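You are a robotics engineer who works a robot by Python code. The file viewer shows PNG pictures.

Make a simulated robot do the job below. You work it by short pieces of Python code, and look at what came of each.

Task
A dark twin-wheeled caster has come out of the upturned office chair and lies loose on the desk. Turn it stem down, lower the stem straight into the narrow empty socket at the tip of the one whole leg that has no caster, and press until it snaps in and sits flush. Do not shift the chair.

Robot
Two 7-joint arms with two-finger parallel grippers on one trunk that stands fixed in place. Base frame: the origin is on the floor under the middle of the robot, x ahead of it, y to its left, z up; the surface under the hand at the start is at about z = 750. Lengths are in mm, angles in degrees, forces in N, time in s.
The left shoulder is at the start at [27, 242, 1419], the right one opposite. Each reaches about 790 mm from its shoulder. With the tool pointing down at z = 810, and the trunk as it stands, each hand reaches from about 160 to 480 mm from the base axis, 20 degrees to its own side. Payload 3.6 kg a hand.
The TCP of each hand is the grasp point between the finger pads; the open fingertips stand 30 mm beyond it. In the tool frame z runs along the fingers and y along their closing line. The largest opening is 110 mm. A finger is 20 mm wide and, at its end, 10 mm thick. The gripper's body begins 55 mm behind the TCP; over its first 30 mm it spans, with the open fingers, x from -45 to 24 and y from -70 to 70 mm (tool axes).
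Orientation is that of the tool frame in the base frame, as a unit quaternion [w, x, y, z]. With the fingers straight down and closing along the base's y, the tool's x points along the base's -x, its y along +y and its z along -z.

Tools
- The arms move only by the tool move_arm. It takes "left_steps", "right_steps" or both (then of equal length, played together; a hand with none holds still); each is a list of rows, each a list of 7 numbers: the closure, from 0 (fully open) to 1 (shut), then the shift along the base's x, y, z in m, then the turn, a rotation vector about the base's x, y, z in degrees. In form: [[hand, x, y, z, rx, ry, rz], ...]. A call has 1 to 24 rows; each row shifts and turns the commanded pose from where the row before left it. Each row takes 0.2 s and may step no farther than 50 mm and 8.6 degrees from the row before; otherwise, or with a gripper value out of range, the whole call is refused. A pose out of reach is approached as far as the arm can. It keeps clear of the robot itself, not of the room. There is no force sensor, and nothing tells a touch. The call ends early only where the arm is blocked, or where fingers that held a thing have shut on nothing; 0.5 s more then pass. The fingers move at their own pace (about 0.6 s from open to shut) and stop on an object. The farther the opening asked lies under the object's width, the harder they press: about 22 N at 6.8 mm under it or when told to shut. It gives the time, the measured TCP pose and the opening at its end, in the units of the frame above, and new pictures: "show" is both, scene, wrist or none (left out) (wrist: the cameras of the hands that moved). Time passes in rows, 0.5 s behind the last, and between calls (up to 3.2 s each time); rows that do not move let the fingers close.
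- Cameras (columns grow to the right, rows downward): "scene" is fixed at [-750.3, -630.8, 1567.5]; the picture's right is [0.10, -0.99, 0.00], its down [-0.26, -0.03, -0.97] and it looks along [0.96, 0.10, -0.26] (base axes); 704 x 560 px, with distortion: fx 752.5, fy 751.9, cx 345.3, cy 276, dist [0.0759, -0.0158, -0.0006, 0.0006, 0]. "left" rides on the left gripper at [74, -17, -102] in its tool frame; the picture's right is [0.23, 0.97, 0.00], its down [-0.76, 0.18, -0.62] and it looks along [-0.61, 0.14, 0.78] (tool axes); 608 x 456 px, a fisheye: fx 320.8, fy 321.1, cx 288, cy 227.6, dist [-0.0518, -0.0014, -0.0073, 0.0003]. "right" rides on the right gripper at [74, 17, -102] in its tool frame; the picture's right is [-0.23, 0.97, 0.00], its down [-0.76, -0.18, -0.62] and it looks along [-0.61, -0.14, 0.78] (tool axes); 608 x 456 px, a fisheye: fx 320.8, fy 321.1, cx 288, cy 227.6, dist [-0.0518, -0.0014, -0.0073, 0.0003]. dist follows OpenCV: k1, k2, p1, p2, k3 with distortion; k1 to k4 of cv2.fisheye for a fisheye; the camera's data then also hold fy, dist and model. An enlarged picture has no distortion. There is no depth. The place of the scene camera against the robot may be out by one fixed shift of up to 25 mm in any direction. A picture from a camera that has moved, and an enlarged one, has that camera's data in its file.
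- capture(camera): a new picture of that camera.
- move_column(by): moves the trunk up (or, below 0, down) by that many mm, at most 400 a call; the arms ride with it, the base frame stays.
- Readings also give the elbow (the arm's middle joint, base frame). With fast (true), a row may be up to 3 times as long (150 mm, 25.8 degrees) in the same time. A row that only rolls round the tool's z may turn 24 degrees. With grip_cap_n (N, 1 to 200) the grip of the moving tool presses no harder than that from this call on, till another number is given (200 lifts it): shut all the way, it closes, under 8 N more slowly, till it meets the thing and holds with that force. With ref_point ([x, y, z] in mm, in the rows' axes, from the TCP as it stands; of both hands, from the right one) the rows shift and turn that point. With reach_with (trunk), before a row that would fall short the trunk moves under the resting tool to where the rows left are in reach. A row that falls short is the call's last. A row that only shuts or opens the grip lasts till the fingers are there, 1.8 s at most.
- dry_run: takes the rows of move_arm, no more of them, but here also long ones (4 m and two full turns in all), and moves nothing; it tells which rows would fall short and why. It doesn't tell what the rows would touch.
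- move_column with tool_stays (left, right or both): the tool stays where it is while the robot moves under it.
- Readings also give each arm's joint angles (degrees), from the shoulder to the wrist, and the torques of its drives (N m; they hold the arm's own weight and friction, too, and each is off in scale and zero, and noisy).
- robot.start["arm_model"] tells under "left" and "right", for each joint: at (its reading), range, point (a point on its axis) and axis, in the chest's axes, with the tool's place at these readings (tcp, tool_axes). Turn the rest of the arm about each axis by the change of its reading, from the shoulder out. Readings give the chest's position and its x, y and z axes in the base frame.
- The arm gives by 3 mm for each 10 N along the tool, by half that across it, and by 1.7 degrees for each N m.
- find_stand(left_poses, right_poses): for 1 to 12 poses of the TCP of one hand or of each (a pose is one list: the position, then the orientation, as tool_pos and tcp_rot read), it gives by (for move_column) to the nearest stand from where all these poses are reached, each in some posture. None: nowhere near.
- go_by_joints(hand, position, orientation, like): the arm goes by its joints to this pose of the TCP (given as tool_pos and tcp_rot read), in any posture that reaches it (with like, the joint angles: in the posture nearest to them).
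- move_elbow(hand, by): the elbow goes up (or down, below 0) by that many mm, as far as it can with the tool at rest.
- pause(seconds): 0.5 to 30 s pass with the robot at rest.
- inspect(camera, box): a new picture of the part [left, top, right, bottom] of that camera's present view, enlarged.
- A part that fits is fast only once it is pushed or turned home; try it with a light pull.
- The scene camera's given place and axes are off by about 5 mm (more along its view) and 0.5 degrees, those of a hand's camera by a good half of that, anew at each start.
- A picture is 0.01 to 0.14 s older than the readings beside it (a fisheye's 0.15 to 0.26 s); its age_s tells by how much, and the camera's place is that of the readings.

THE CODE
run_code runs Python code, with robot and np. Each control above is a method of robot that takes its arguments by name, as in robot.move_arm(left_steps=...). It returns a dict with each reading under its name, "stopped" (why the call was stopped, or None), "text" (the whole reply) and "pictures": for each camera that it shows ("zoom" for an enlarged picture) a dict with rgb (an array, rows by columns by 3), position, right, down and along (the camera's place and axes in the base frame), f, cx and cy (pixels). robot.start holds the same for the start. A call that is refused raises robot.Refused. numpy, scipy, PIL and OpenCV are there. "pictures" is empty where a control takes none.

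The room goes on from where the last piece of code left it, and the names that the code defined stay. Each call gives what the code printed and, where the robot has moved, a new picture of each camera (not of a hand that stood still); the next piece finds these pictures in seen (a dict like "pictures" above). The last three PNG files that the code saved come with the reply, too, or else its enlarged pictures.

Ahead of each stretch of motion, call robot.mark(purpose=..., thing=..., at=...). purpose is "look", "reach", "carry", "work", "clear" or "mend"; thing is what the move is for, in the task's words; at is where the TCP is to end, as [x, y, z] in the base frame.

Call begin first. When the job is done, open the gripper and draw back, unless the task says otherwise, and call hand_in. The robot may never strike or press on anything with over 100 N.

Request:
begin()

```text
The code runs in /workdir/runs/start0.
clock: 0.0
left_tool_pos: [407.8, -58.8, 1363.6]
left_tcp_rot: [0.0, -0.001, 1.0, 0.0]
left_opening: 109.9
left_joint angles: [114.2, 0.7, -94.5, 78.2, -102.4, 110.6, -139.1]
left_joint torques: [12.01, 1.9, 5.16, -2.5, 0.23, 0.13, 0.24]
left_elbow: [314.9, 216.2, 1537.4]
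right_tool_pos: [140.2, -580.1, 1420.9]
right_tcp_rot: [0.0, 0.0, 1.0, 0.0]
right_opening: 110.1
right_joint angles: [124.8, 10.0, 71.9, 107.0, 19.9, 109.4, 22.4]
right_joint torques: [5.72, -4.71, -4.43, -3.52, -0.11, -0.05, -0.09]
right_elbow: [275.0, -323.2, 1596.5]
trunk travel left (down, up): [-532.0, 231.0]
chest position: [8.0, 0.4, 1419.4]
chest axes: [[0.9998, 0.0002, -0.0191], [-0.0002, 1.0, 0.0002], [0.0191, -0.0002, 0.9998]]
at 0 s; pictures: scene, right, left
```

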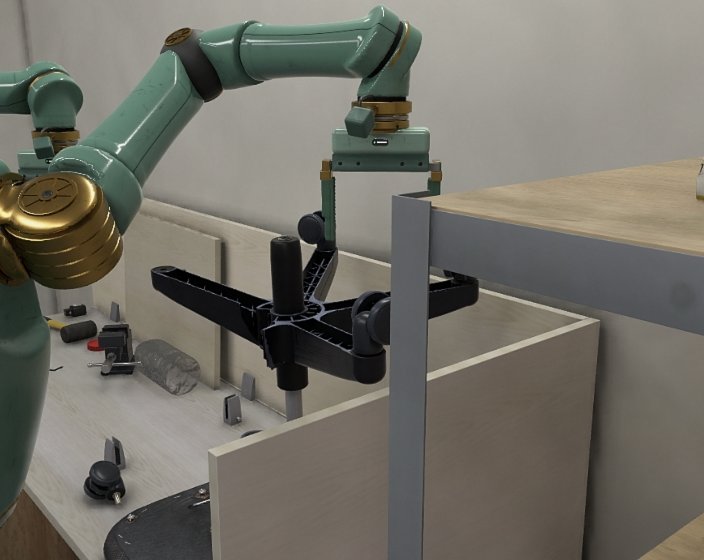

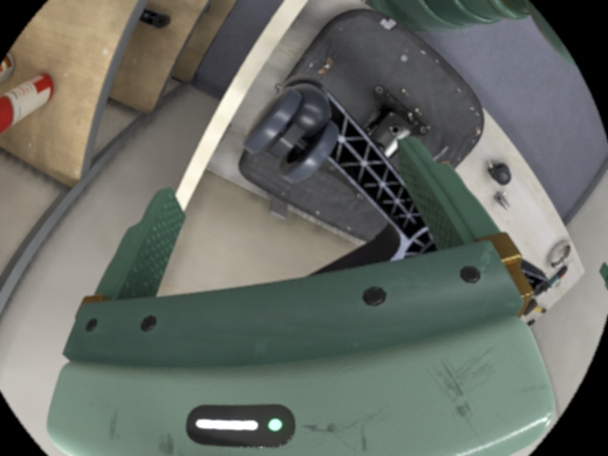

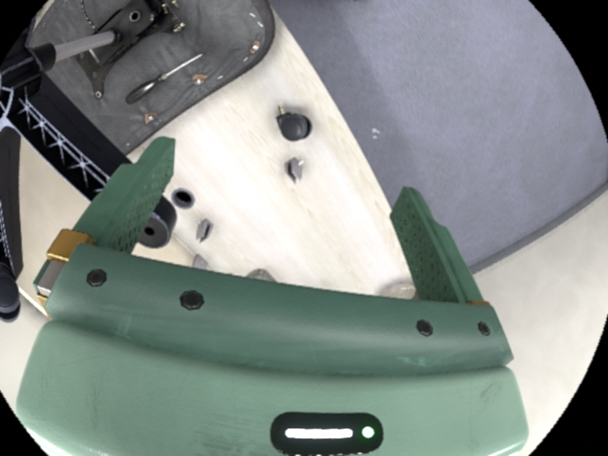

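```python
import json
print(robot.start.keys())
print(robot.start['arm_model'])
for k,p in robot.start['pictures'].items():
    print(k,{a:b for a,b in p.items() if a!='rgb'})
r1=robot.inspect(camera='scene',box=[60,420,170,520])
r2=robot.inspect(camera='scene',box=[130,190,500,430])
r3=robot.inspect(camera='left',box=[250,80,350,190])
for r in (r1,r2,r3):
    print({a:b for a,b in r['pictures']['zoom'].items() if a!='rgb'},r['pictures']['zoom']['rgb'].shape)
```

```text
dict_keys(['stopped', 'text', 'clock', 'left_tool_pos', 'left_tcp_rot', 'left_opening', 'left_joint angles', 'left_joint torques', 'left_elbow', 'right_tool_pos', 'right_tcp_rot', 'right_opening', 'right_joint angles', 'right_joint torques', 'right_elbow', 'trunk travel left (down, up)', 'chest position', 'chest axes', 'pictures', 'arm_model'])
{'left': {'at': [114.21, 0.7, -94.53, 78.18, -102.36, 110.61, -139.11], 'range': [[-66.0, 170.0], [-23.0, 147.0], [-147.0, 147.0], [2.0, 144.0], [-164.0, 164.0], [-164.0, 164.0], [-172.0, 172.0]], 'point': [[19.5, 174.0, 0.2], [19.5, 242.0, 0.2], [104.8, 243.2, 38.6], [305.2, 216.8, 126.3], [352.2, 133.4, 140.1], [397.1, -57.2, 143.8], [398.1, -57.2, 88.8]], 'axis': [[0.0, -1.0, 0.0002], [-0.4103, 0.0002, 0.9119], [-0.9119, -0.0124, -0.4103], [0.4082, 0.0788, -0.9095], [-0.2295, 0.9731, -0.0187], [0.5569, 0.6551, 0.5106], [-0.0191, 0.0005, 0.9998]], 'slides': [False, False, False, False, False, False, False], 'tcp': [400.7, -57.3, -46.2], 'tool_axes': [[-0.9998, -0.0004, -0.0191], [-0.0004, 1.0, -0.0005], [0.0191, -0.0005, -0.9998]]}, 'right': {'at': [124.83, 10.04, 71.91, 106.95, 19.89, 109.43, 22.35], 'range': [[-66.0, 170.0], [-23.0, 147.0], [-147.0, 147.0], [2.0, 144.0], [-164.0, 164.0], [-164.0, 164.0], [-172.0, 172.0]], 'point': [[19.5, -173.4, 0.3], [19.5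, -241.4, 0.3], [95.1, -257.7, 53.0], [262.4, -323.1, 180.5], [233.0, -413.7, 196.6], [128.1, -579.1, 194.5], [129.2, -579.1, 139.5]], 'axis': [[0.0, -1.0, 0.0002], [0.5715, -0.0002, -0.8206], [0.8081, -0.1743, 0.5627], [0.4988, -0.306, -0.8109], [-0.5355, -0.8445, -0.0107], [0.3391, -0.8011, -0.4933], [0.0193, -0.0005, -0.9998]], 'slides': [False, False, False, False, False, False, False], 'tcp': [131.8, -579.2, 4.6], 'tool_axes': [[-0.9998, -0.0002, -0.0193], [-0.0002, 1.0, -0.0005], [0.0193, -0.0005, -0.9998]]}}
scene {'position': array([-750.3, -630.8, 1567.5]), 'right': array([ 0.102 , -0.9948,  0.    ]), 'down': array([-0.2555, -0.0262, -0.9665]), 'along': array([ 0.9614,  0.0986, -0.2569]), 'f': 752.5, 'cx': 345.3, 'cy': 276.0, 'fy': 751.9, 'dist': array([ 0.0759, -0.0158, -0.0006,  0.0006,  0.    ]), 'model': 'radial', 'age_s': 0.086}
right {'position': array([  67.3, -561.6, 1523.1]), 'right': array([0.2263, 0.974 , 0.0011]), 'down': array([ 0.7616, -0.1776,  0.6233]), 'along': array([ 0.6074, -0.1402, -0.7819]), 'f': 320.8, 'cx': 288.0, 'cy': 227.6, 'fy': 321.1, 'dist': array([-0.0518, -0.0014, -0.0073,  0.0003]), 'model': 'fisheye', 'age_s': 0.205}
left {'position': array([ 332.2,  -75.6, 1467.1]), 'right': array([-0.2266,  0.974 , -0.001 ]), 'down': array([0.7621, 0.178 , 0.6224]), 'along': array([ 0.6065,  0.1402, -0.7827]), 'f': 320.8, 'cx': 288.0, 'cy': 227.6, 'fy': 321.1, 'dist': array([-0.0518, -0.0014, -0.0073,  0.0003]), 'model': 'fisheye', 'age_s': 0.214}
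{'position': array([-750.3, -630.8, 1567.5]), 'right': array([ 0.102 , -0.9948,  0.    ]), 'down': array([-0.2555, -0.0262, -0.9665]), 'along': array([ 0.9614,  0.0986, -0.2569]), 'f': 4271.8, 'cx': 1644.6, 'cy': -808.6, 'age_s': 0.08} (563, 704, 3)
{'position': array([-750.3, -630.8, 1567.5]), 'right': array([ 0.102 , -0.9948,  0.    ]), 'down': array([-0.2555, -0.0262, -0.9665]), 'along': array([ 0.9614,  0.0986, -0.2569]), 'f': 1438.5, 'cx': 409.2, 'cy': 216.8, 'age_s': 0.08} (563, 704, 3)
{'position': array([ 332.2,  -75.6, 1467. ]), 'right': array([-0.2264,  0.9741, -0.001 ]), 'down': array([0.7621, 0.1778, 0.6224]), 'along': array([ 0.6065,  0.1402, -0.7827]), 'f': 1550.0, 'cx': 238.4, 'cy': 790.7, 'age_s': 0.208} (608, 608, 3)
at 2 s; pictures: 002_zoom.png, 003_zoom.png, 004_zoom.png
```

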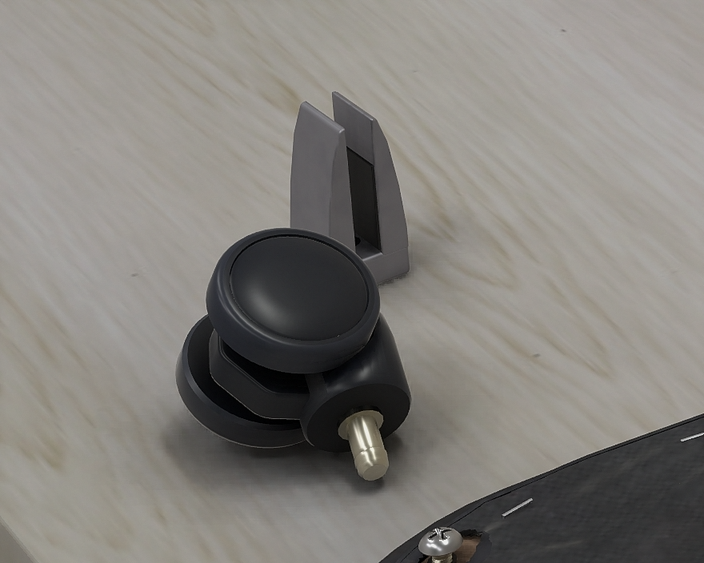

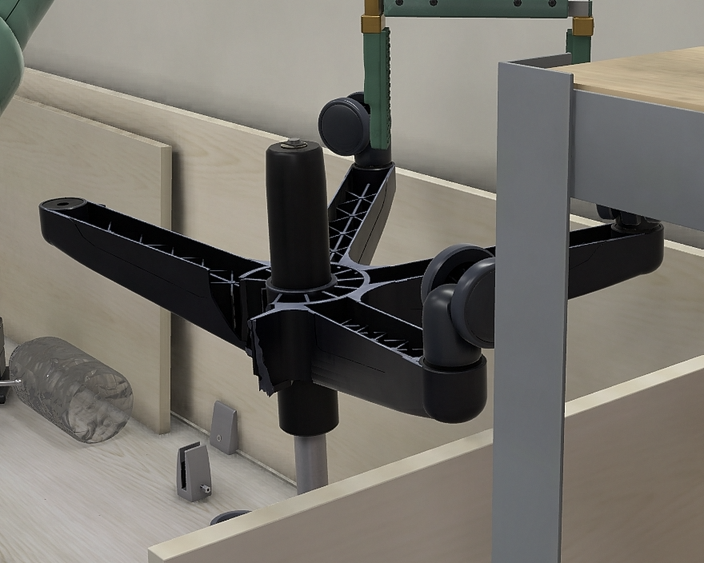

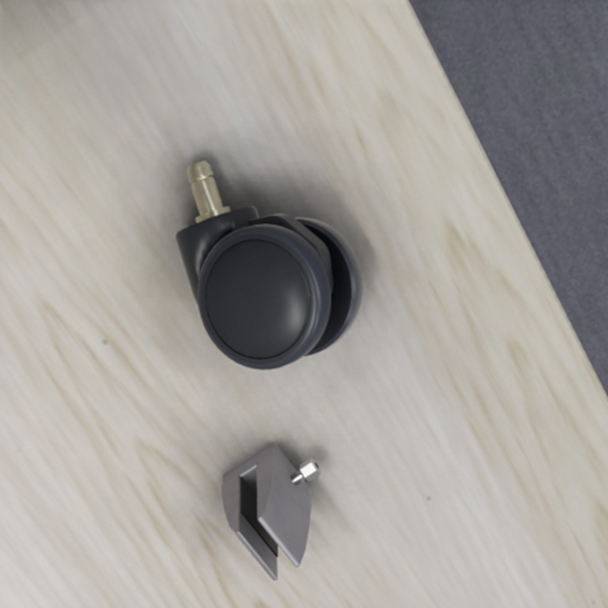

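```python
import cv2
from PIL import Image
from scipy.spatial.transform import Rotation as Ro
from scipy.optimize import least_squares
np.set_printoptions(precision=3,suppress=True)
def axes(p): return np.array([p['right'],p['down'],p['along']],float)
def ray(p,u,v):
    fy=p.get('fy',p['f']);K=np.array([[p['f'],0,p['cx']],[0,fy,p['cy']],[0,0,1.]])
    pt=np.array([[[u,v]]],float)
    if p.get('model')=='fisheye': x=cv2.fisheye.undistortPoints(pt,K,np.array(p['dist']))[0,0]
    elif p.get('model')=='radial': x=cv2.undistortPoints(pt,K,np.array(p['dist']))[0,0]
    else: x=[(u-p['cx'])/p['f'],(v-p['cy'])/fy]
    d=axes(p).T@np.array([x[0],x[1],1]);return np.array(p['position'],float),d/np.linalg.norm(d)
def proj(p,X):
    X=np.atleast_2d(np.array(X,float));c=(X-p['position'])@axes(p).T
    fy=p.get('fy',p['f']);K=np.array([[p['f'],0,p['cx']],[0,fy,p['cy']],[0,0,1.]])
    if p.get('model')=='fisheye': return cv2.fisheye.projectPoints(c[None],np.zeros(3),np.zeros(3),K,np.array(p['dist']))[0][0]
    if p.get('model')=='radial': return cv2.projectPoints(c,np.zeros(3),np.zeros(3),K,np.array(p['dist']))[0][:,0]
    return np.c_[c[:,0]/c[:,2]*p['f']+p['cx'],c[:,1]/c[:,2]*fy+p['cy']]
def tri(obs):
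    A=np.zeros((3,3));b=np.zeros(3);rs=[ray(*o) for o in obs]
    for o,d in rs:
        M=np.eye(3)-np.outer(d,d);A+=M;b+=M@o
    X=np.linalg.solve(A,b)
    return X,[round(float(np.linalg.norm(np.cross(X-o,d))),1) for o,d in rs]
def onz(p,u,v,z):
    o,d=ray(p,u,v);return o+d*(z-o[2])/d[2]
def zoom(cam,box): return robot.inspect(camera=cam,box=box)['pictures']['zoom']
S0=robot.start['pictures']['scene'];L0=robot.start['pictures']['left'];R0=robot.start['pictures']['right']
zs1=r1['pictures']['zoom'];zs2=r2['pictures']['zoom'];zl1=r3['pictures']['zoom']
print('stem tip',tri([(zs1,373,470),(zl1,199,166)]))
print('stem base',tri([(zs1,361,424),(zl1,213,215)]))
print('top wheel',tri([(zs1,298,288),(zl1,257,299)]))
zs3=zoom('scene',[140,240,230,312])
zl2=zoom('left',[110,180,210,270])
zr1=zoom('right',[460,135,540,215])
```

```text
stem tip (array([546.908, -44.2  , 738.65 ]), [0.6, 0.6])
stem base (array([564.476, -33.472, 745.883]), [0.8, 0.8])
top wheel (array([581.422,  -7.826, 789.527]), [2.0, 2.0])
at 2 s; pictures: 005_zoom.png, 006_zoom.png, 007_zoom.png
```

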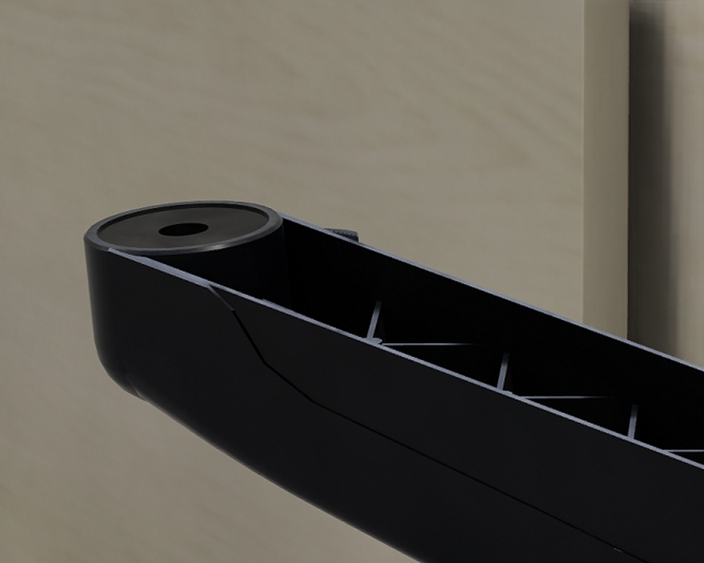

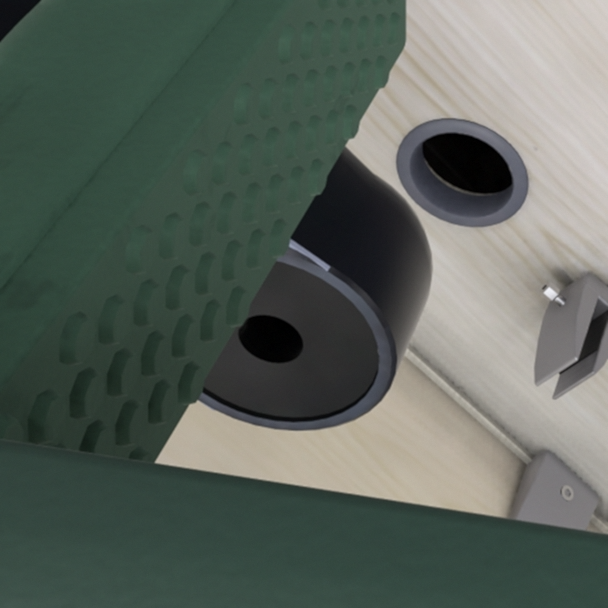

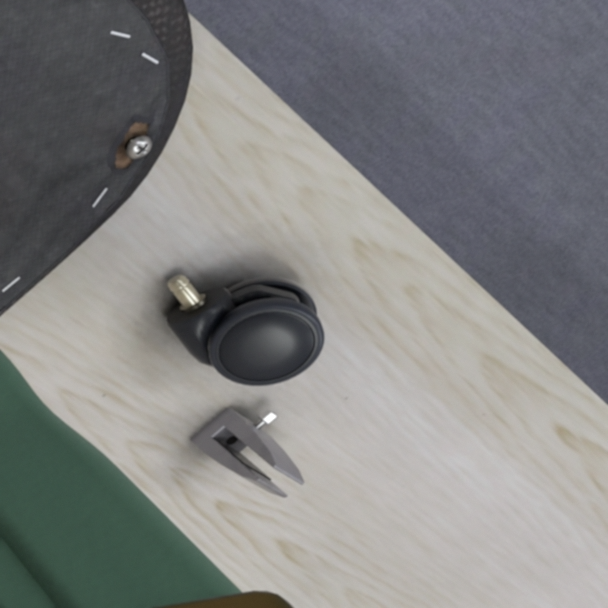

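```python
print('socket',tri([(zs3,183,229),(zl2,271,339)]))
print('stem tip',tri([(zs1,373,470),(zl1,199,166),(zr1,176,282)]))
print('stem base',tri([(zs1,361,424),(zl1,213,215),(zr1,193,304)]))
print('top wheel',tri([(zs1,298,288),(zl1,257,299),(zr1,268,345)]))
print('clamp screw',tri([(zl1,310,468),(zr1,270,417)]))
zs4=zoom('scene',[75,450,140,510])
zl3=zoom('left',[266,98,322,150])
zr2=zoom('right',[480,150,520,190])
for z in (zs4,zl3,zr2): print({a:b for a,b in z.items() if a!='rgb'})
```

```text
socket (array([ 549.761, -166.673, 1227.786]), [5.5, 5.5])
stem tip (array([547.197, -41.752, 746.938]), [8.0, 4.1, 11.2])
stem base (array([563.968, -31.208, 754.336]), [7.8, 3.9, 10.7])
top wheel (array([579.583,  -5.986, 798.743]), [7.9, 4.5, 10.5])
clamp screw (array([660.209,  34.568, 785.625]), [1.4, 1.4])
{'position': array([-750.3, -630.8, 1567.5]), 'right': array([ 0.102, -0.995,  0.   ]), 'down': array([-0.256, -0.026, -0.967]), 'along': array([ 0.961,  0.099, -0.257]), 'f': 7125.5, 'cx': 2577.9, 'cy': -1629.9, 'age_s': 0.08}
{'position': array([ 332.2,  -75.6, 1467. ]), 'right': array([-0.226,  0.974, -0.001]), 'down': array([0.762, 0.178, 0.622]), 'along': array([ 0.607,  0.14 , -0.783]), 'f': 2268.1, 'cx': 257.7, 'cy': 1075.5, 'age_s': 0.208}
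{'position': array([  67.2, -561.6, 1523.1]), 'right': array([0.227, 0.974, 0.001]), 'down': array([ 0.761, -0.178,  0.623]), 'along': array([ 0.607, -0.14 , -0.782]), 'f': 2268.1, 'cx': -1580.0, 'cy': 823.1, 'age_s': 0.233}
at 2 s; pictures: 008_zoom.png, 009_zoom.png, 010_zoom.png
```

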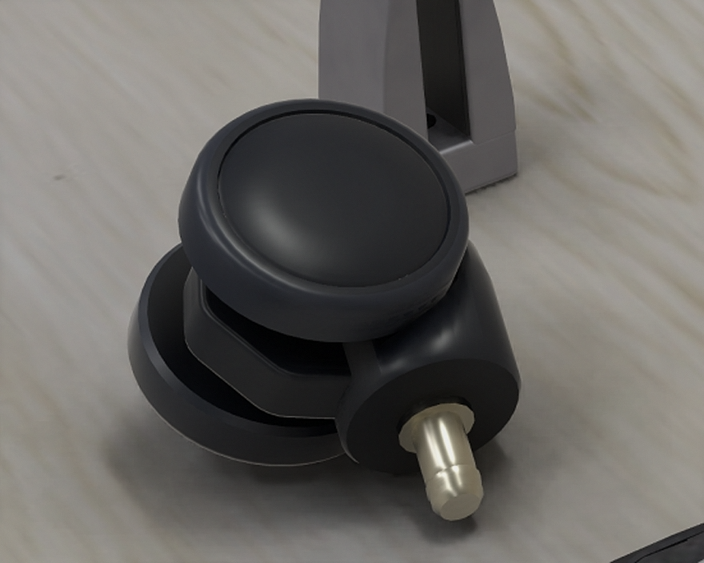

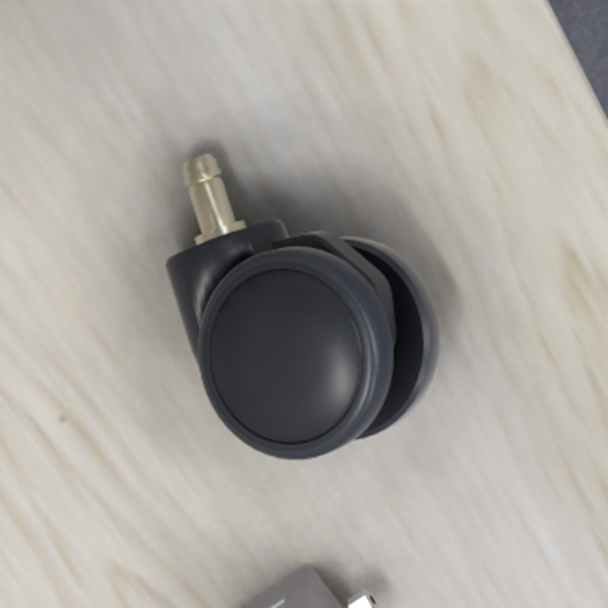

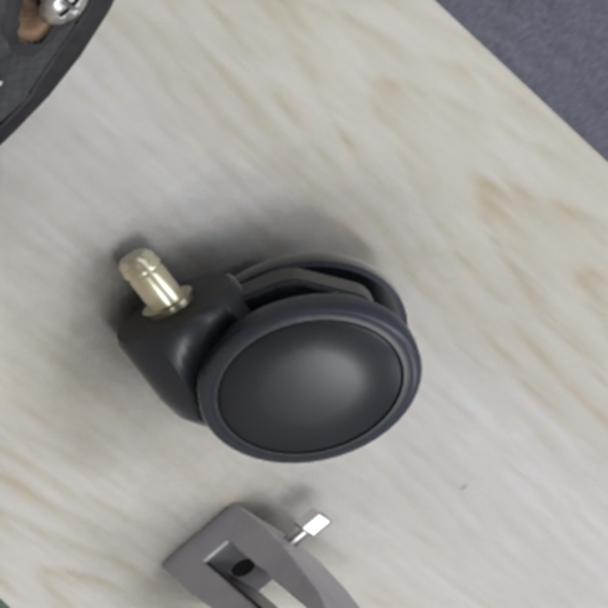

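```python
print('L+R tip',tri([(zl3,200,160),(zr2,136,260)]))
print('L+R base',tri([(zl3,221,234),(zr2,168,302)]))
print('L+R wheel',tri([(zl3,287,356),(zr2,310,386)]))
zs5=zoom('scene',[300,120,460,260])
zs6=zoom('scene',[95,460,225,560])
zr3=zoom('right',[495,235,575,315])
```

```text
L+R tip (array([538.522, -47.019, 772.201]), [1.7, 1.7])
L+R base (array([555.706, -36.219, 777.677]), [0.9, 0.9])
L+R wheel (array([571.164, -12.595, 822.18 ]), [1.0, 1.0])
at 2 s; pictures: 011_zoom.png, 012_zoom.png, 013_zoom.png
```

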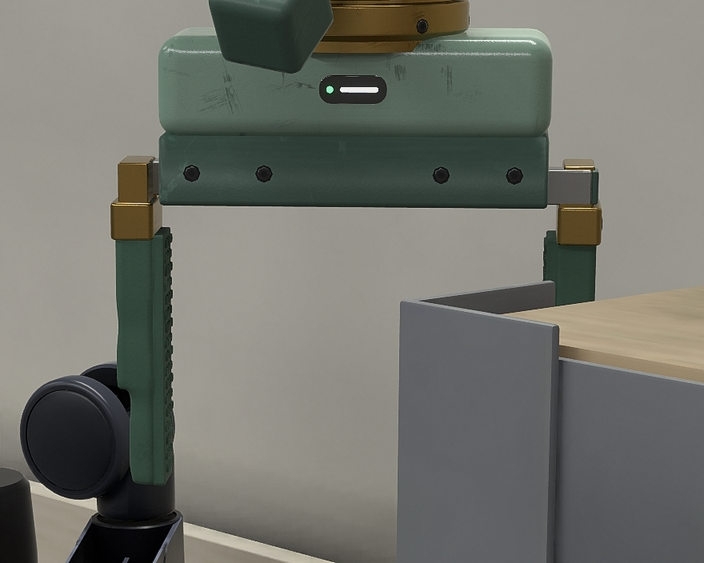

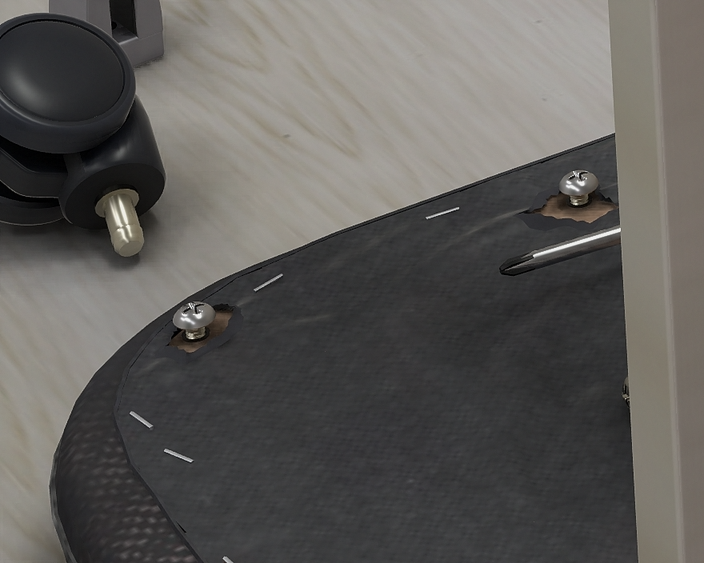

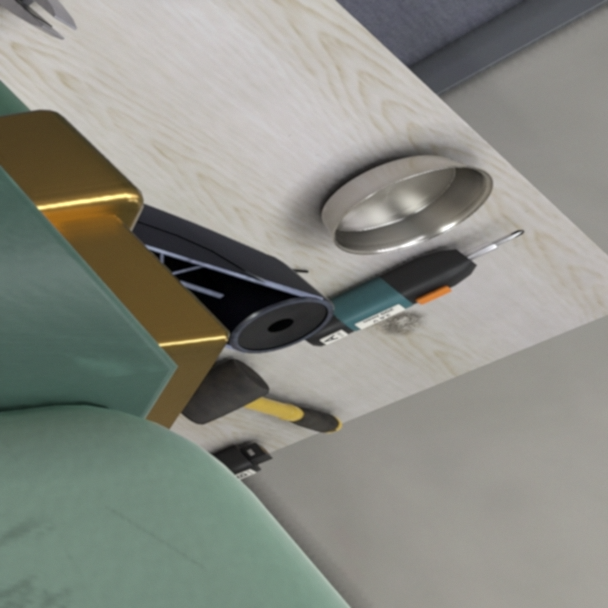

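```python
zl4=zoom('left',[110,0,310,200])
zr4=zoom('right',[350,50,530,230])
zr5=zoom('right',[220,60,440,280])
```

```text
at 2 s; pictures: 014_zoom.png, 015_zoom.png, 016_zoom.png
```

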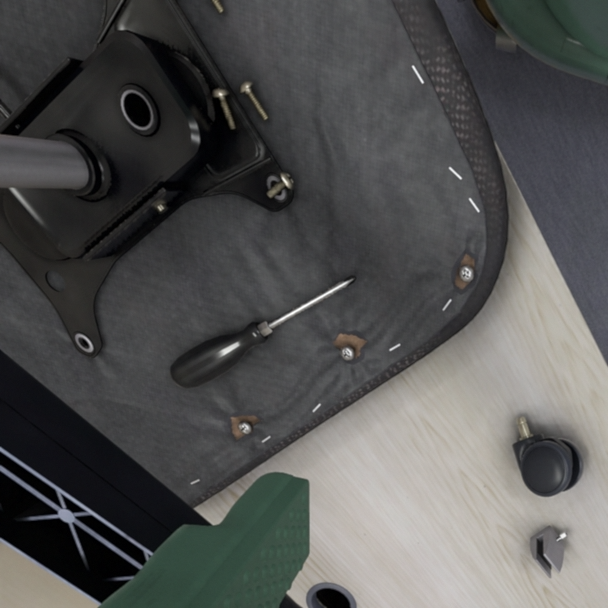

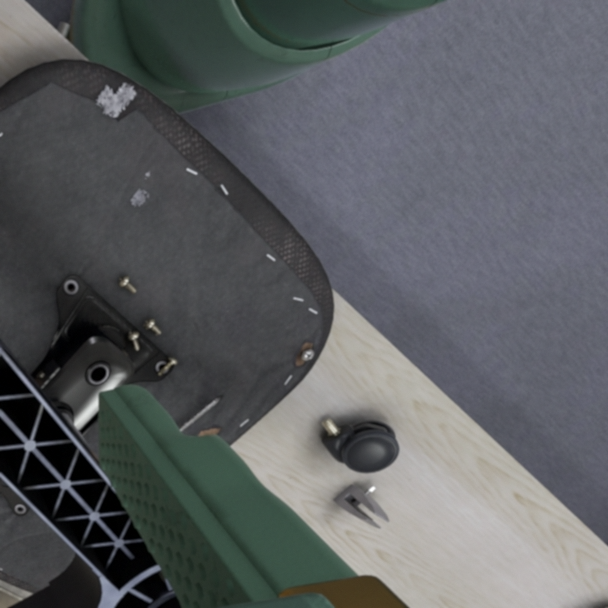

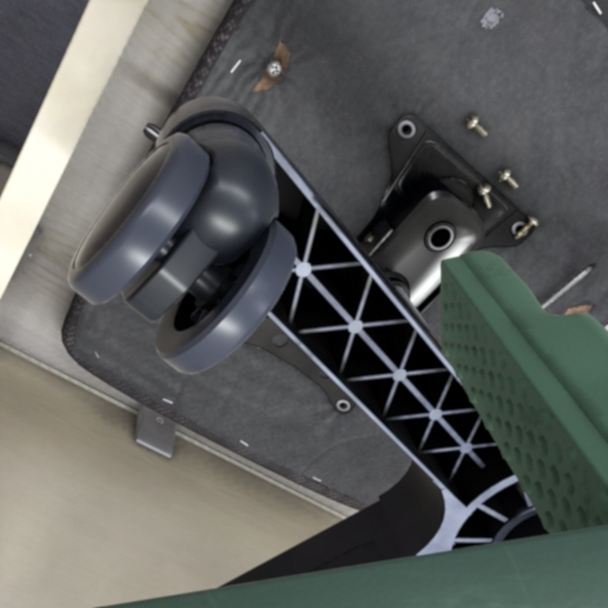

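```python
def show(p,name,pts=None,sc=1,box=None,lines=None):
    im=np.ascontiguousarray(p['rgb']).copy();ox=oy=0
    if box: im=im[box[1]:box[3],box[0]:box[2]];ox,oy=box[:2]
    im=cv2.resize(im,None,fx=sc,fy=sc,interpolation=cv2.INTER_CUBIC)
    if pts is not None:
        for u,v in pts:
            if abs(u)<5000 and abs(v)<5000: cv2.circle(im,(int(round((u-ox+.5)*sc-.5)),int(round((v-oy+.5)*sc-.5))),1,(255,0,0),-1)
    Image.fromarray(im).save(name)
def darkc(p,u,v,r):
    im=p['rgb'].astype(float);u=int(round(u));v=int(round(v))
    s=im[v-r:v+r+1,u-r:u+r+1];g=s[...,1]-s[...,0]
    g=cv2.GaussianBlur(g,(0,0),1)
    bg=np.median(np.r_[g[0],g[-1],g[:,0],g[:,-1]]);m=(g<bg*0.5).astype(np.uint8)
    n,lab,st,c=cv2.connectedComponentsWithStats(m);i=1+np.argmax(st[1:,4])
    return c[i]+[u-r,v-r]
scr={}
for cam,P,pts in (('left',L0,[(97,278),(192,300),(424,328),(484,329)]),('right',R0,[(92,325),(149,323),(374,296),(470,274)])):
    for i,(u,v) in enumerate(pts):
        z=zoom(cam,[u-30,v-30,u+30,v+30]);o,d=ray(P,u,v);uv=proj(z,z['position']+d*60)[0]
        c=darkc(z,*uv,180);scr[cam,i]=(z,c);print(cam,i,uv,c,z['rgb'].shape)
for i,(u,v) in enumerate([(514,176),(441,175),(264,174),(192,173)]):
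    c=darkc(zs5,u,v,16);scr['scene',i]=(zs5,c);print(c)
zl5=zoom('left',[60,120,200,260]);zl6=zoom('left',[365,175,505,315]);zr6=zoom('right',[70,175,210,315])
```

```text
left 0 [340.272 283.268] [333.944 283.981] (608, 608, 3)
left 1 [320.507 288.579] [318.407 292.992] (608, 608, 3)
left 2 [274.301 277.561] [281.147 279.738] (608, 608, 3)
left 3 [258.821 271.375] [351.685 152.364] (608, 608, 3)
right 0 [348.951 272.876] [267.824 150.908] (608, 608, 3)
right 1 [334.347 278.65 ] [327.272 285.331] (608, 608, 3)
right 2 [289.876 291.013] [293.841 295.101] (608, 608, 3)
right 3 [270.901 284.416] [273.68 289.35] (608, 608, 3)
[514.039 175.696]
[440.672 175.049]
[263.68 173.5 ]
[191.347 173.233]
at 2 s; pictures: 025_zoom.png, 026_zoom.png, 027_zoom.png
```

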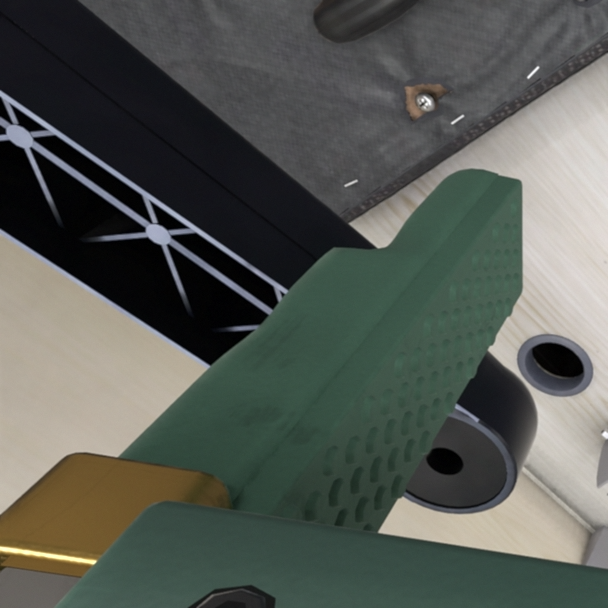

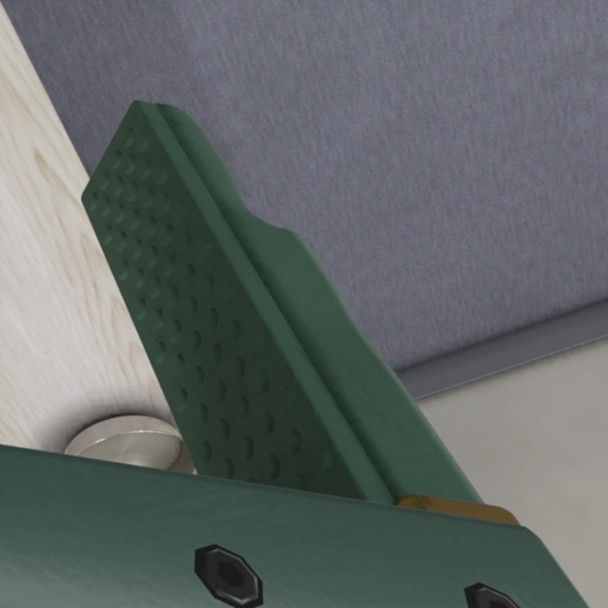

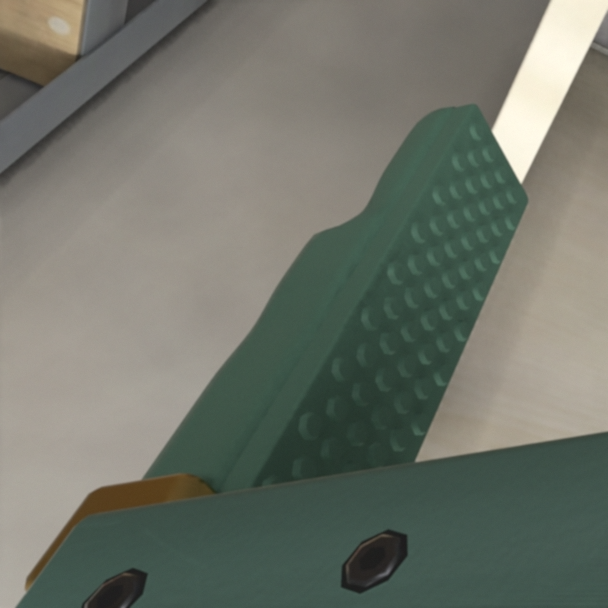

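```python
def darkc(p,u,v,r):
    im=p['rgb'].astype(float);u=int(round(u));v=int(round(v))
    s=im[v-r:v+r+1,u-r:u+r+1];g=s[...,1]-s[...,0]
    g=cv2.GaussianBlur(g,(0,0),1)
    bg=np.percentile(np.r_[g[0],g[-1],g[:,0],g[:,-1]],60);m=(g<bg*0.5).astype(np.uint8)
    n,lab,st,c=cv2.connectedComponentsWithStats(m);i=lab[r,r]
    return c[i]+[u-r,v-r]
scr['left',3]=(scr['left',3][0],darkc(scr['left',3][0],263,273,110));scr['right',0]=(scr['right',0][0],darkc(scr['right',0][0],343,275,110))
print(scr['left',3][1],scr['right',0][1])
def q2R(q): return Ro.from_quat([q[1],q[2],q[3],q[0]]).as_matrix()
def R2q(R):
    q=Ro.from_matrix(R).as_quat();return [float(q[3]),float(q[0]),float(q[1]),float(q[2])]
st=robot.start
TL0=(q2R(st['left_tcp_rot']),np.array(st['left_tool_pos']));TR0=(q2R(st['right_tcp_rot']),np.array(st['right_tool_pos']))
for P,T in ((L0,TL0),(R0,TR0)): print(T[0].T@(P['position']-T[1]), axes(P)@T[0])
# world landmarks: name -> list of (cam,pic,u,v)
W={'socket':[('scene',zs3,183,229),('left',zl2,271,339),('right',zr3,282,326)],
'wheelc':[('scene',zs4,335,198),('left',zl3,287,356),('right',zr2,310,386)],
'screw1':[('scene',zs6,194,313),('left',zl4,466,273),('right',zr1,139,147)],
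'screw2':[('scene',zs6,579,181),('left',zl4,348,353)],
'st1':[('scene',zs6,178.5,455.5),('left',zl4,455,173),('right',zr1,120.5,35)],
'st2':[('scene',zs6,141,420),('left',zl4,474,205),('right',zr1,150,58)],
'st3':[('scene',zs6,268.5,283),('left',zl4,447,305),('right',zr1,100,197)],
'st4':[('scene',zs6,442.5,213.5),('left',zl4,394.5,347.5),('right',zr1,11,284.5)],
'st0':[('left',zl4,418,74),('right',zr4,271,257.5)],
'sdtip':[('scene',zs6,500,269),('left',zl4,355,279),('right',zr5,594,266)],
'ring':[('left',zl4,137,108),('right',zr5,440,236)],
'eye':[('left',zl4,85,343),('right',zr5,343,406)],
'clampscrew':[('left',zl1,310,468),('right',zr1,270,417.5)],
'spot1':[('scene',zs1,134,274),('left',zl1,428,497),('right',zr1,346,398)],
'spot2':[('scene',zs1,536,355),('left',zl1,105,342)],
}
# tool fixed landmarks
TF=[]
for i in range(4):
    TF.append(('left',scr['left',i][0],*scr['left',i][1],TL0,('s',i)))
    TF.append(('right',scr['right',i][0],*scr['right',i][1],TR0,('s',i)))
    TF.append(('scene',scr['scene',i][0],*scr['scene',i][1],TR0,('s',i)))
TF+=[('left',zl5,522,179,TL0,('f',(1,-1))),('left',zl5,523,287,TL0,('f',(-1,-1))),('left',zl6,135,99,TL0,('f',(1,1))),('left',zl6,81,196,TL0,('f',(-1,1))),('right',zr6,476,103,TR0,('f',(1,-1))),('right',zr6,529,199,TR0,('f',(-1,-1)))]
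cams=['scene','left','right'];CC={c:np.zeros(6) for c in cams}
def corr(p,cam,cc=None):
    d=(cc or CC)[cam];A=axes(p);q=dict(p);q['position']=np.array(p['position'])+A.T@d[:3]
    A2=Ro.from_rotvec(np.radians(d[3:])).as_matrix().T@A
    q['right'],q['down'],q['along']=A2;return q
def camray(p,u,v):
    o,d=ray(p,u,v);return np.linalg.solve(axes(p).T,d)
def angres(p,cam,dc,X,cc):
    q=corr(p,cam,cc);c=np.linalg.solve(axes(q).T,X-q['position']);n=np.linalg.norm(c);return c/n-dc/np.linalg.norm(dc),n
def BA(verbose=True):
    names=list(W);X0=[tri([(p,u,v) for c,p,u,v in W[n]])[0] for n in names]
    Wd={n:[camray(p,u,v) for c,p,u,v in W[n]] for n in names};Td=[camray(t[1],t[2],t[3]) for t in TF]
    g0=np.array([22,48,26,-65,10,55,30.])
    def f(x,pr=False):
        cc={c:x[6*i:6*i+6] for i,c in enumerate(cams)};g=x[18:25];r=[]
        r+=list(cc['scene']/[12,12,14,.4,.4,.4]);r+=list(cc['left']/[2,2,2.5,.25,.25,.25]);r+=list(cc['right']/[2,2,2.5,.25,.25,.25])
        r+=list((g-g0)/[5,10,10,10,.7,.7,.7])
        for j,n in enumerate(names):
            X=x[25+3*j:28+3*j]
            for (c,p,u,v),dc in zip(W[n],Wd[n]):
                e,dist=angres(p,c,dc,X,cc);sig=np.hypot(0.0006*dist if c!='scene' else .0003*dist,.25);r+=list(e*dist/sig)
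                if pr: print(n,c,X.round(1),round(np.linalg.norm(e)*dist,2))
        for (c,p,u,v,T,k),dc in zip(TF,Td):
            Xt=np.array([g[0],[-g[1],-g[2],g[2],g[1]][k[1]],g[3]]) if k[0]=='s' else np.array([g[4]*k[1][0],g[5]*k[1][1],g[6]])
            e,dist=angres(p,c,dc,T[0]@Xt+T[1],cc);r+=list(e*dist/(.5 if (c=='scene' or k[0]=='f') else .15))
            if pr: print(k,c,round(np.linalg.norm(e)*dist,2))
        return np.array(r)
    s=least_squares(f,np.r_[np.zeros(18),g0,np.concatenate(X0)])
    if verbose: f(s.x,True)
    cov=np.linalg.inv(s.jac.T@s.jac);sd=np.sqrt(np.diag(cov))
    for i,c in enumerate(cams): CC[c]=s.x[6*i:6*i+6];print(c,CC[c],sd[6*i:6*i+6])
    print('g',s.x[18:25],'cost',s.cost,'socket sd',sd[25:28])
    return {n:s.x[25+3*j:28+3*j] for j,n in enumerate(names)}
LM=BA()
```

```text
[257.192 270.078] [342.032 274.253]
[  75.633  -16.649 -103.5  ] [[ 0.225  0.974  0.001]
 [-0.762  0.176 -0.622]
 [-0.607  0.139  0.783]]
[  72.9   18.5 -102.2] [[-0.226  0.974 -0.001]
 [-0.762 -0.178 -0.623]
 [-0.607 -0.14   0.782]]
socket scene [ 545.1 -166.2 1240.9] 0.13
socket left [ 545.1 -166.2 1240.9] 0.05
socket right [ 545.1 -166.2 1240.9] 0.2
wheelc scene [579.8 -10.7 807.6] 0.68
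wheelc left [579.8 -10.7 807.6] 0.54
wheelc right [579.8 -10.7 807.6] 0.27
screw1 scene [ 414.4 -125.   816. ] 0.39
screw1 left [ 414.4 -125.   816. ] 0.26
screw1 right [ 414.4 -125.   816. ] 0.69
screw2 scene [ 507.5 -228.2  815.5] 0.88
screw2 left [ 507.5 -228.2  815.5] 0.75
st1 scene [ 346.4 -145.3  810.2] 0.17
st1 left [ 346.4 -145.3  810.2] 0.17
st1 right [ 346.4 -145.3  810.2] 0.32
st2 scene [ 364.  -126.2  809.9] 0.07
st2 left [ 364.  -126.2  809.9] 0.17
st2 right [ 364.  -126.2  809.9] 0.32
st3 scene [ 444.8 -138.8  809.5] 0.3
st3 left [ 444.8 -138.8  809.5] 0.16
st3 right [ 444.8 -138.8  809.5] 0.49
st4 scene [ 492.9 -184.2  809.6] 0.11
st4 left [ 492.9 -184.2  809.6] 0.18
st4 right [ 492.9 -184.2  809.6] 0.32
st0 left [ 293.2 -182.5  810.5] 0.01
st0 right [ 293.2 -182.5  810.5] 0.02
sdtip scene [ 441.6 -221.8  821.9] 0.8
sdtip left [ 441.6 -221.8  821.9] 0.32
sdtip right [ 441.6 -221.8  821.9] 0.72
ring left [ 362.4 -380.   852.4] 0.29
ring right [ 362.4 -380.   852.4] 0.34
eye left [ 558.4 -480.8  811.3] 0.34
eye right [ 558.4 -480.8  811.3] 0.38
clampscrew left [671.3  37.3 769.3] 0.28
clampscrew right [671.3  37.3 769.3] 0.52
spot1 scene [682.6 103.8 749.4] 0.14
spot1 left [682.6 103.8 749.4] 0.03
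spot1 right [682.6 103.8 749.4] 0.2
spot2 scene [639.2 -72.1 749. ] 0.1
spot2 left [639.2 -72.1 749. ] 0.09
('s', 0) left 0.04
('s', 0) right 0.03
('s', 0) scene 0.09
('s', 1) left 0.04
('s', 1) right 0.02
('s', 1) scene 0.05
('s', 2) left 0.05
('s', 2) right 0.03
('s', 2) scene 0.03
('s', 3) left 0.02
('s', 3) right 0.07
('s', 3) scene 0.16
('f', (1, -1)) left 0.16
('f', (-1, -1)) left 0.55
('f', (1, 1)) left 0.11
('f', (-1, 1)) left 0.11
('f', (1, -1)) right 0.2
('f', (-1, -1)) right 0.25
scene [ -7.806 -15.808  -3.663  -0.059   0.389   0.151] [1.799 2.744 2.905 0.148 0.107 0.085]
left [-1.988  0.57   3.988 -0.176  0.077 -0.073] [0.262 0.579 1.128 0.16  0.111 0.072]
right [ 1.73   0.429  0.131  0.194 -0.486  0.069] [0.222 0.562 1.118 0.127 0.079 0.066]
g [ 22.924  45.864  25.17  -64.542   9.558  55.843  29.876] cost 18.870245510330992 socket sd [1.169 0.664 1.445]
at 2 s; pictures: none, as the robot has not moved
```

```python
cs4,cl3,cr2=corr(zs4,'scene'),corr(zl3,'left'),corr(zr2,'right')
tip,e=tri([(cs4,459,504),(cl3,199,159),(cr2,134,258)]);print(tip,e)
col,e=tri([(cs4,436,427),(cl3,221,234),(cr2,168,301)]);print(col,e,np.linalg.norm(tip-col),(tip-col)/np.linalg.norm(tip-col))
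def gshow(p,name,box=None,sc=2,gam=.55,pts=None,grid=50):
    im=(255*(p['rgb']/255.)**gam).astype(np.uint8);box=box or [0,0,im.shape[1],im.shape[0]];ox,oy=box[:2]
    im=cv2.resize(im[box[1]:box[3],box[0]:box[2]],None,fx=sc,fy=sc,interpolation=cv2.INTER_CUBIC)
    if grid:
        for u in range((ox//grid+1)*grid,box[2],grid):
            cv2.putText(im,str(u),(int((u-ox)*sc)-12,12),0,.4,(0,0,255),1)
            for v in range((oy//grid+1)*grid,box[3],grid): cv2.drawMarker(im,(int((u-ox+.5)*sc),int((v-oy+.5)*sc)),(0,120,255),0,5)
        for v in range((oy//grid+1)*grid,box[3],grid): cv2.putText(im,str(v),(0,int((v-oy)*sc)+4),0,.4,(0,0,255),1)
    if pts is not None:
        for u,v in pts:
            if abs(u)<5000 and abs(v)<5000: cv2.circle(im,(int(round((u-ox+.5)*sc-.5)),int(round((v-oy+.5)*sc-.5))),1,(255,0,0),-1)
    Image.fromarray(im).save(name)
gshow(zs4,'a.png',[100,80,560,540]);gshow(zl3,'b.png',[140,130,480,480],sc=2.5);gshow(zr2,'c.png',[100,220,440,480],sc=2.5)
```

```text
[546.463 -46.234 755.954] [0.5, 0.3, 0.6]
[563.77  -35.085 762.965] [0.1, 0.5, 0.5] 21.74819606696972 [-0.796 -0.513 -0.322]
at 2 s; pictures: a.png, b.png, c.png
```

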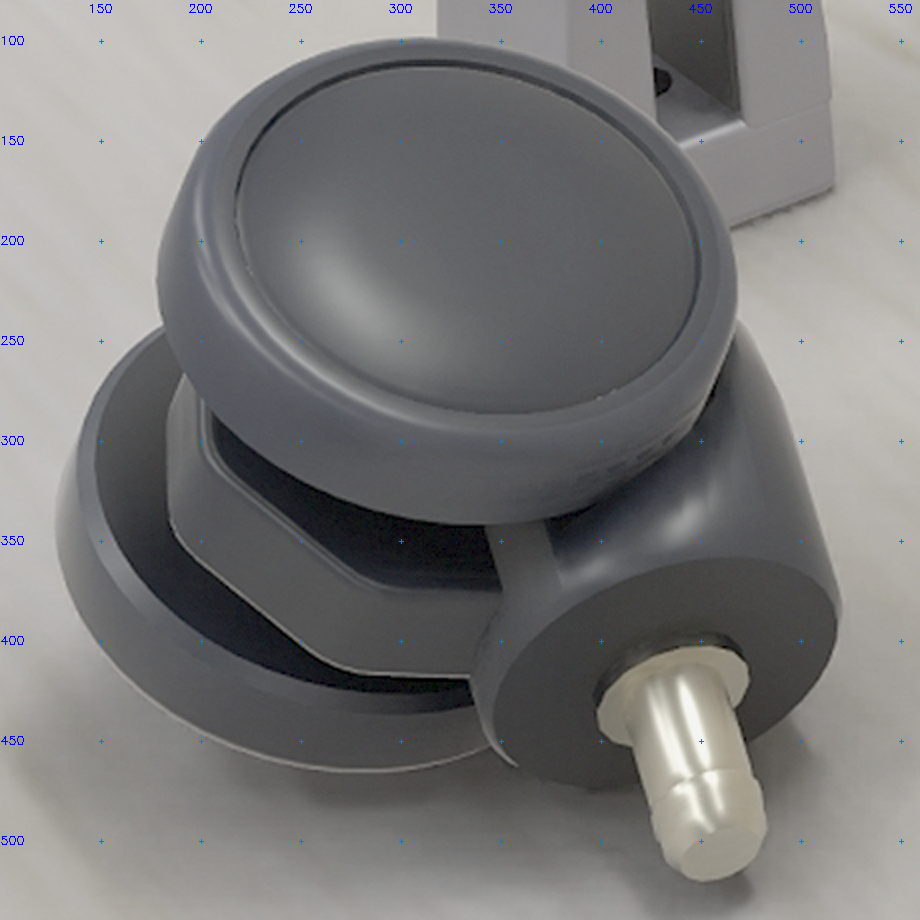

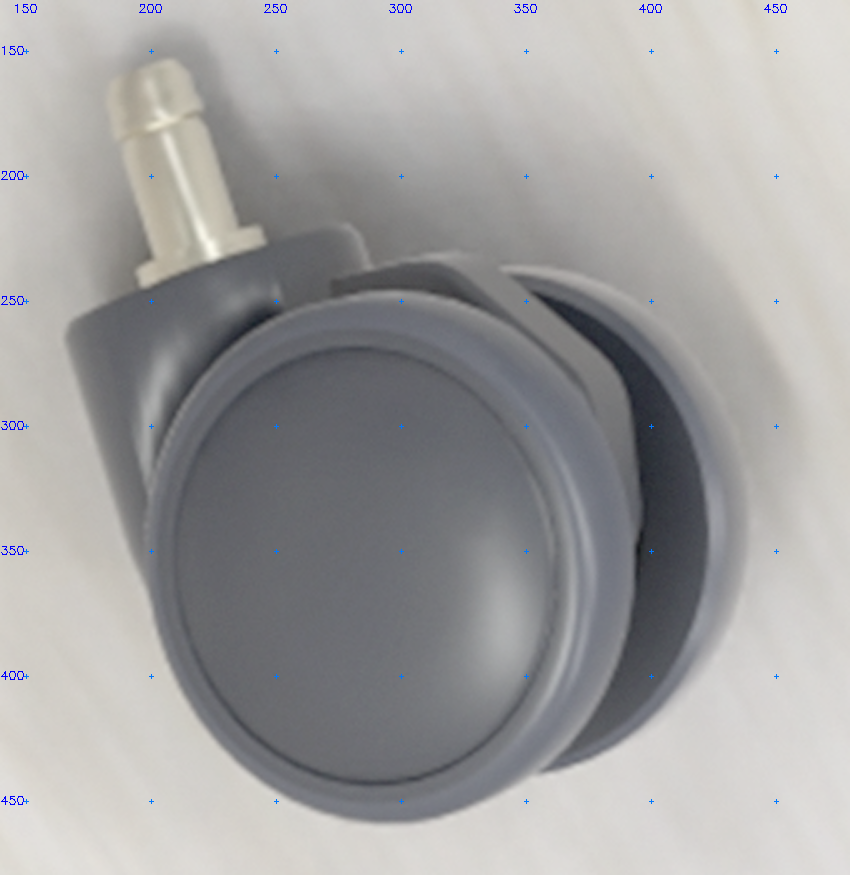

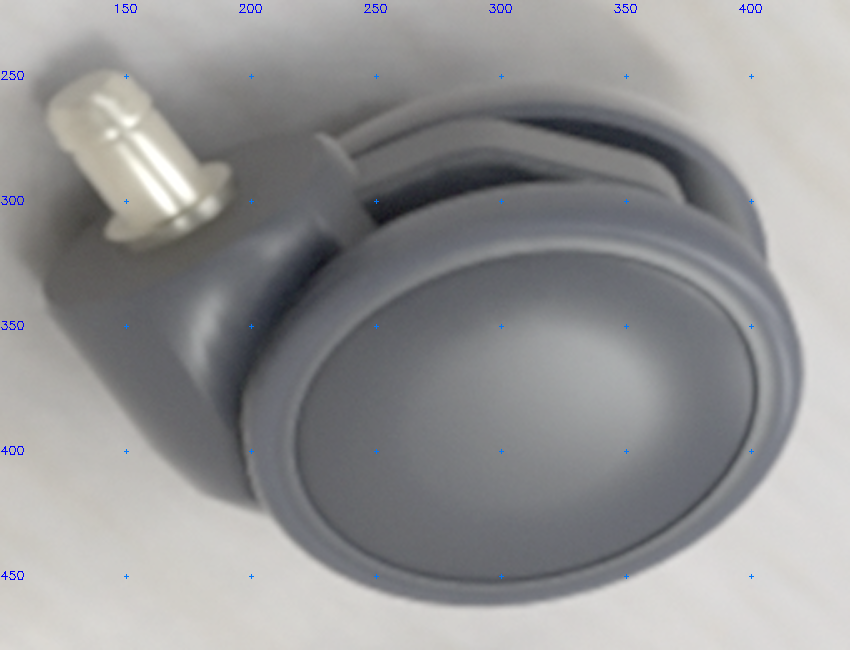

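```python
def cv(pts,o,s): return (np.array(pts,float)+.5)/s-.5+o
A_=lambda p:cv(p,(100,80),2);B_=lambda p:cv(p,(140,130),2.5);C_=lambda p:cv(p,(100,220),2.5)
E=[(cs4,'groove',A_([(237,210),(250,155),(290,103),(350,73),(420,64),(500,73),(580,105),(650,160),(690,220),(699,270),(685,330),(640,380),(580,405),(510,414),(440,405),(370,378),(300,328),(255,270)])),
(cs4,'topin',A_([(215,410),(270,460),(340,497),(420,520),(490,525),(560,516),(630,488),(690,437)])),
(cs4,'botrim',A_([(95,465),(105,410),(135,362),(105,520),(140,580),(200,635),(280,677),(370,695),(440,694)])),
(cs4,'botin',A_([(77,470),(90,535),(130,597),(200,655),(290,697),(400,713),(460,708)])),
(cs4,'botout',A_([(130,680),(200,732),(290,765),(370,772),(450,762)])),
(cs4,'barrel',A_([(494,715),(515,660),(570,608),(650,570),(730,557),(800,570),(836,610),(825,670),(780,720),(600,785),(540,778),(505,750)])),
(cs4,'collar',A_([(597,715),(615,680),(660,652),(710,647),(742,662),(748,685),(612,740)])),
(cs4,'tip',A_([(673,855),(690,830),(725,818),(757,830),(755,855),(730,875),(700,880)])),
(cl3,'groove',B_([(175,550),(190,470),(240,395),(300,358),(360,346),(430,360),(490,405),(535,480),(554,570),(540,660),(500,730),(440,773),(370,784),(300,766),(240,720),(195,645)])),
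(cl3,'topin',B_([(390,290),(470,305),(540,350),(595,420),(628,500),(634,580),(620,650),(585,720)])),
(cl3,'botrim',B_([(560,300),(620,343),(670,410),(700,480),(708,550),(695,620),(660,685),(610,730)])),
(cl3,'barrel',B_([(68,335),(100,312),(170,280),(260,248),(330,228)])),
(cl3,'tip',B_([(116,78),(145,64),(177,59)])),
(cl3,'collar',B_([(137,270),(262,227)])),
(cr2,'groove',C_([(296,440),(315,370),(370,310),(450,268),(560,249),(650,262),(720,305),(756,380),(745,450),(690,520),(600,567),(500,582),(410,570),(340,532),(305,485)])),
(cr2,'barrel',C_([(48,290),(80,308),(130,298),(200,268),(270,215),(315,165),(316,135)])),
(cr2,'tip',C_([(49,108),(75,80),(110,69)])),
(cr2,'collar',C_([(104,232),(135,238),(190,212),(226,175),(215,162)])),
]
# caster frame: origin barrel face centre; e1 = stem dir, e2 = trail dir (toward wheel centre), e3 = e1 x e2 (wheel axis, toward lower wheel)
def circles(g):
    h,t,rg,wg,R,wi,ri,Ro_,wo,rb,rc,hc,rt,L=g
    w=lambda z,r:(np.array([-h,t,z]),2,r);s=lambda x,r:(np.array([x,0,0.]),0,r)
    return dict(groove=w(-wg,rg),topin=w(-wi,R),botrim=w(wi,ri),botin=w(wi,R),botout=w(wo,Ro_),topout=w(-wo,Ro_),botgroove=w(wg,rg),barrel=s(0,rb),collar=s(hc,rc),tip=s(L,rt))
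def cpts(c,n=360):
    c0,ax,r=c;th=np.linspace(0,2*np.pi,n+1);i,j=[k for k in range(3) if k!=ax];P=np.tile(c0,(n+1,1));P[:,i]+=r*np.cos(th);P[:,j]+=r*np.sin(th);return P
def polyd(uv,pts):
    a=uv[:-1];d=uv[1:]-a;out=[]
    for p in pts:
        t=np.clip(((p-a)*d).sum(1)/(d*d).sum(1),0,1);e=p-(a+t[:,None]*d);n=np.linalg.norm(e,axis=1);k=n.argmin();out.append(n[k]*np.sign(d[k,0]*e[k,1]-d[k,1]*e[k,0]))
    return np.array(out)
s0=(tip-col)/np.linalg.norm(tip-col);t0=np.array([-.55,.78,.2]);t0-=s0*(t0@s0);t0/=np.linalg.norm(t0);Rc0=np.c_[s0,t0,np.cross(s0,t0)];print(Rc0)
g0=np.array([30,20,25,25,32,12,29,30,24,20,7.5,2,4.5,23])
def f(x):
    R=Ro.from_rotvec(x[:3]).as_matrix()@Rc0;C=circles(x[6:20]);r=[]
    for p,k,pts in E:
        off=x[20:22] if p is cs4 else x[22:24] if p is cr2 else 0
        r+=list(polyd(proj(p,cpts(C[k])@R.T+x[3:6])+off,pts))
    return np.r_[r,x[20:24]/2]
s=least_squares(f,np.r_[0,0,0,col,g0,0,0,0,0],loss='soft_l1');G=s.x[6:20];Rc=Ro.from_rotvec(s.x[:3]).as_matrix()@Rc0;Pc=s.x[3:6]
print(Rc,Pc,dict(zip('h,t,rg,wg,R,wi,ri,Ro,wo,rb,rc,hc,rt,L'.split(','),G.round(1))),s.x[20:],np.std(s.fun))
def model(R,P,n=90): return np.vstack([cpts(c,n) for c in circles(G).values()])@R.T+P
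M=model(Rc,Pc);print({k:(cpts(c)@Rc.T+Pc)[:,2].min().round(1) for k,c in circles(G).items()})
gshow(zs4,'a.png',[100,80,560,540],pts=proj(cs4,M),grid=0);gshow(zl3,'b.png',[140,130,480,480],sc=2.5,pts=proj(cl3,M),grid=0);gshow(zr2,'c.png',[100,220,440,480],sc=2.5,pts=proj(cr2,M),grid=0)
```

```text
[[-0.796 -0.586  0.153]
 [-0.513  0.786  0.345]
 [-0.322  0.196 -0.926]]
[[-0.773 -0.621  0.13 ]
 [-0.511  0.731  0.453]
 [-0.376  0.284 -0.882]] [566.434 -35.178 764.119] {'h': np.float64(39.1), 't': np.float64(20.6), 'rg': np.float64(24.9), 'wg': np.float64(25.4), 'R': np.float64(30.3), 'wi': np.float64(14.4), 'ri': np.float64(28.3), 'Ro': np.float64(28.9), 'wo': np.float64(25.5), 'rb': np.float64(17.9), 'rc': np.float64(8.0), 'hc': np.float64(3.6), 'rt': np.float64(4.8), 'L': np.float64(24.5)} [-8.306  0.313  4.435 -0.846] 1.1528662648493002
{'groove': np.float64(795.4), 'topin': np.float64(783.1), 'botrim': np.float64(758.6), 'botin': np.float64(757.6), 'botout': np.float64(748.6), 'topout': np.float64(793.5), 'botgroove': np.float64(750.5), 'barrel': np.float64(747.5), 'collar': np.float64(755.3), 'tip': np.float64(750.4)}
at 2 s; pictures: a.png, b.png, c.png
```

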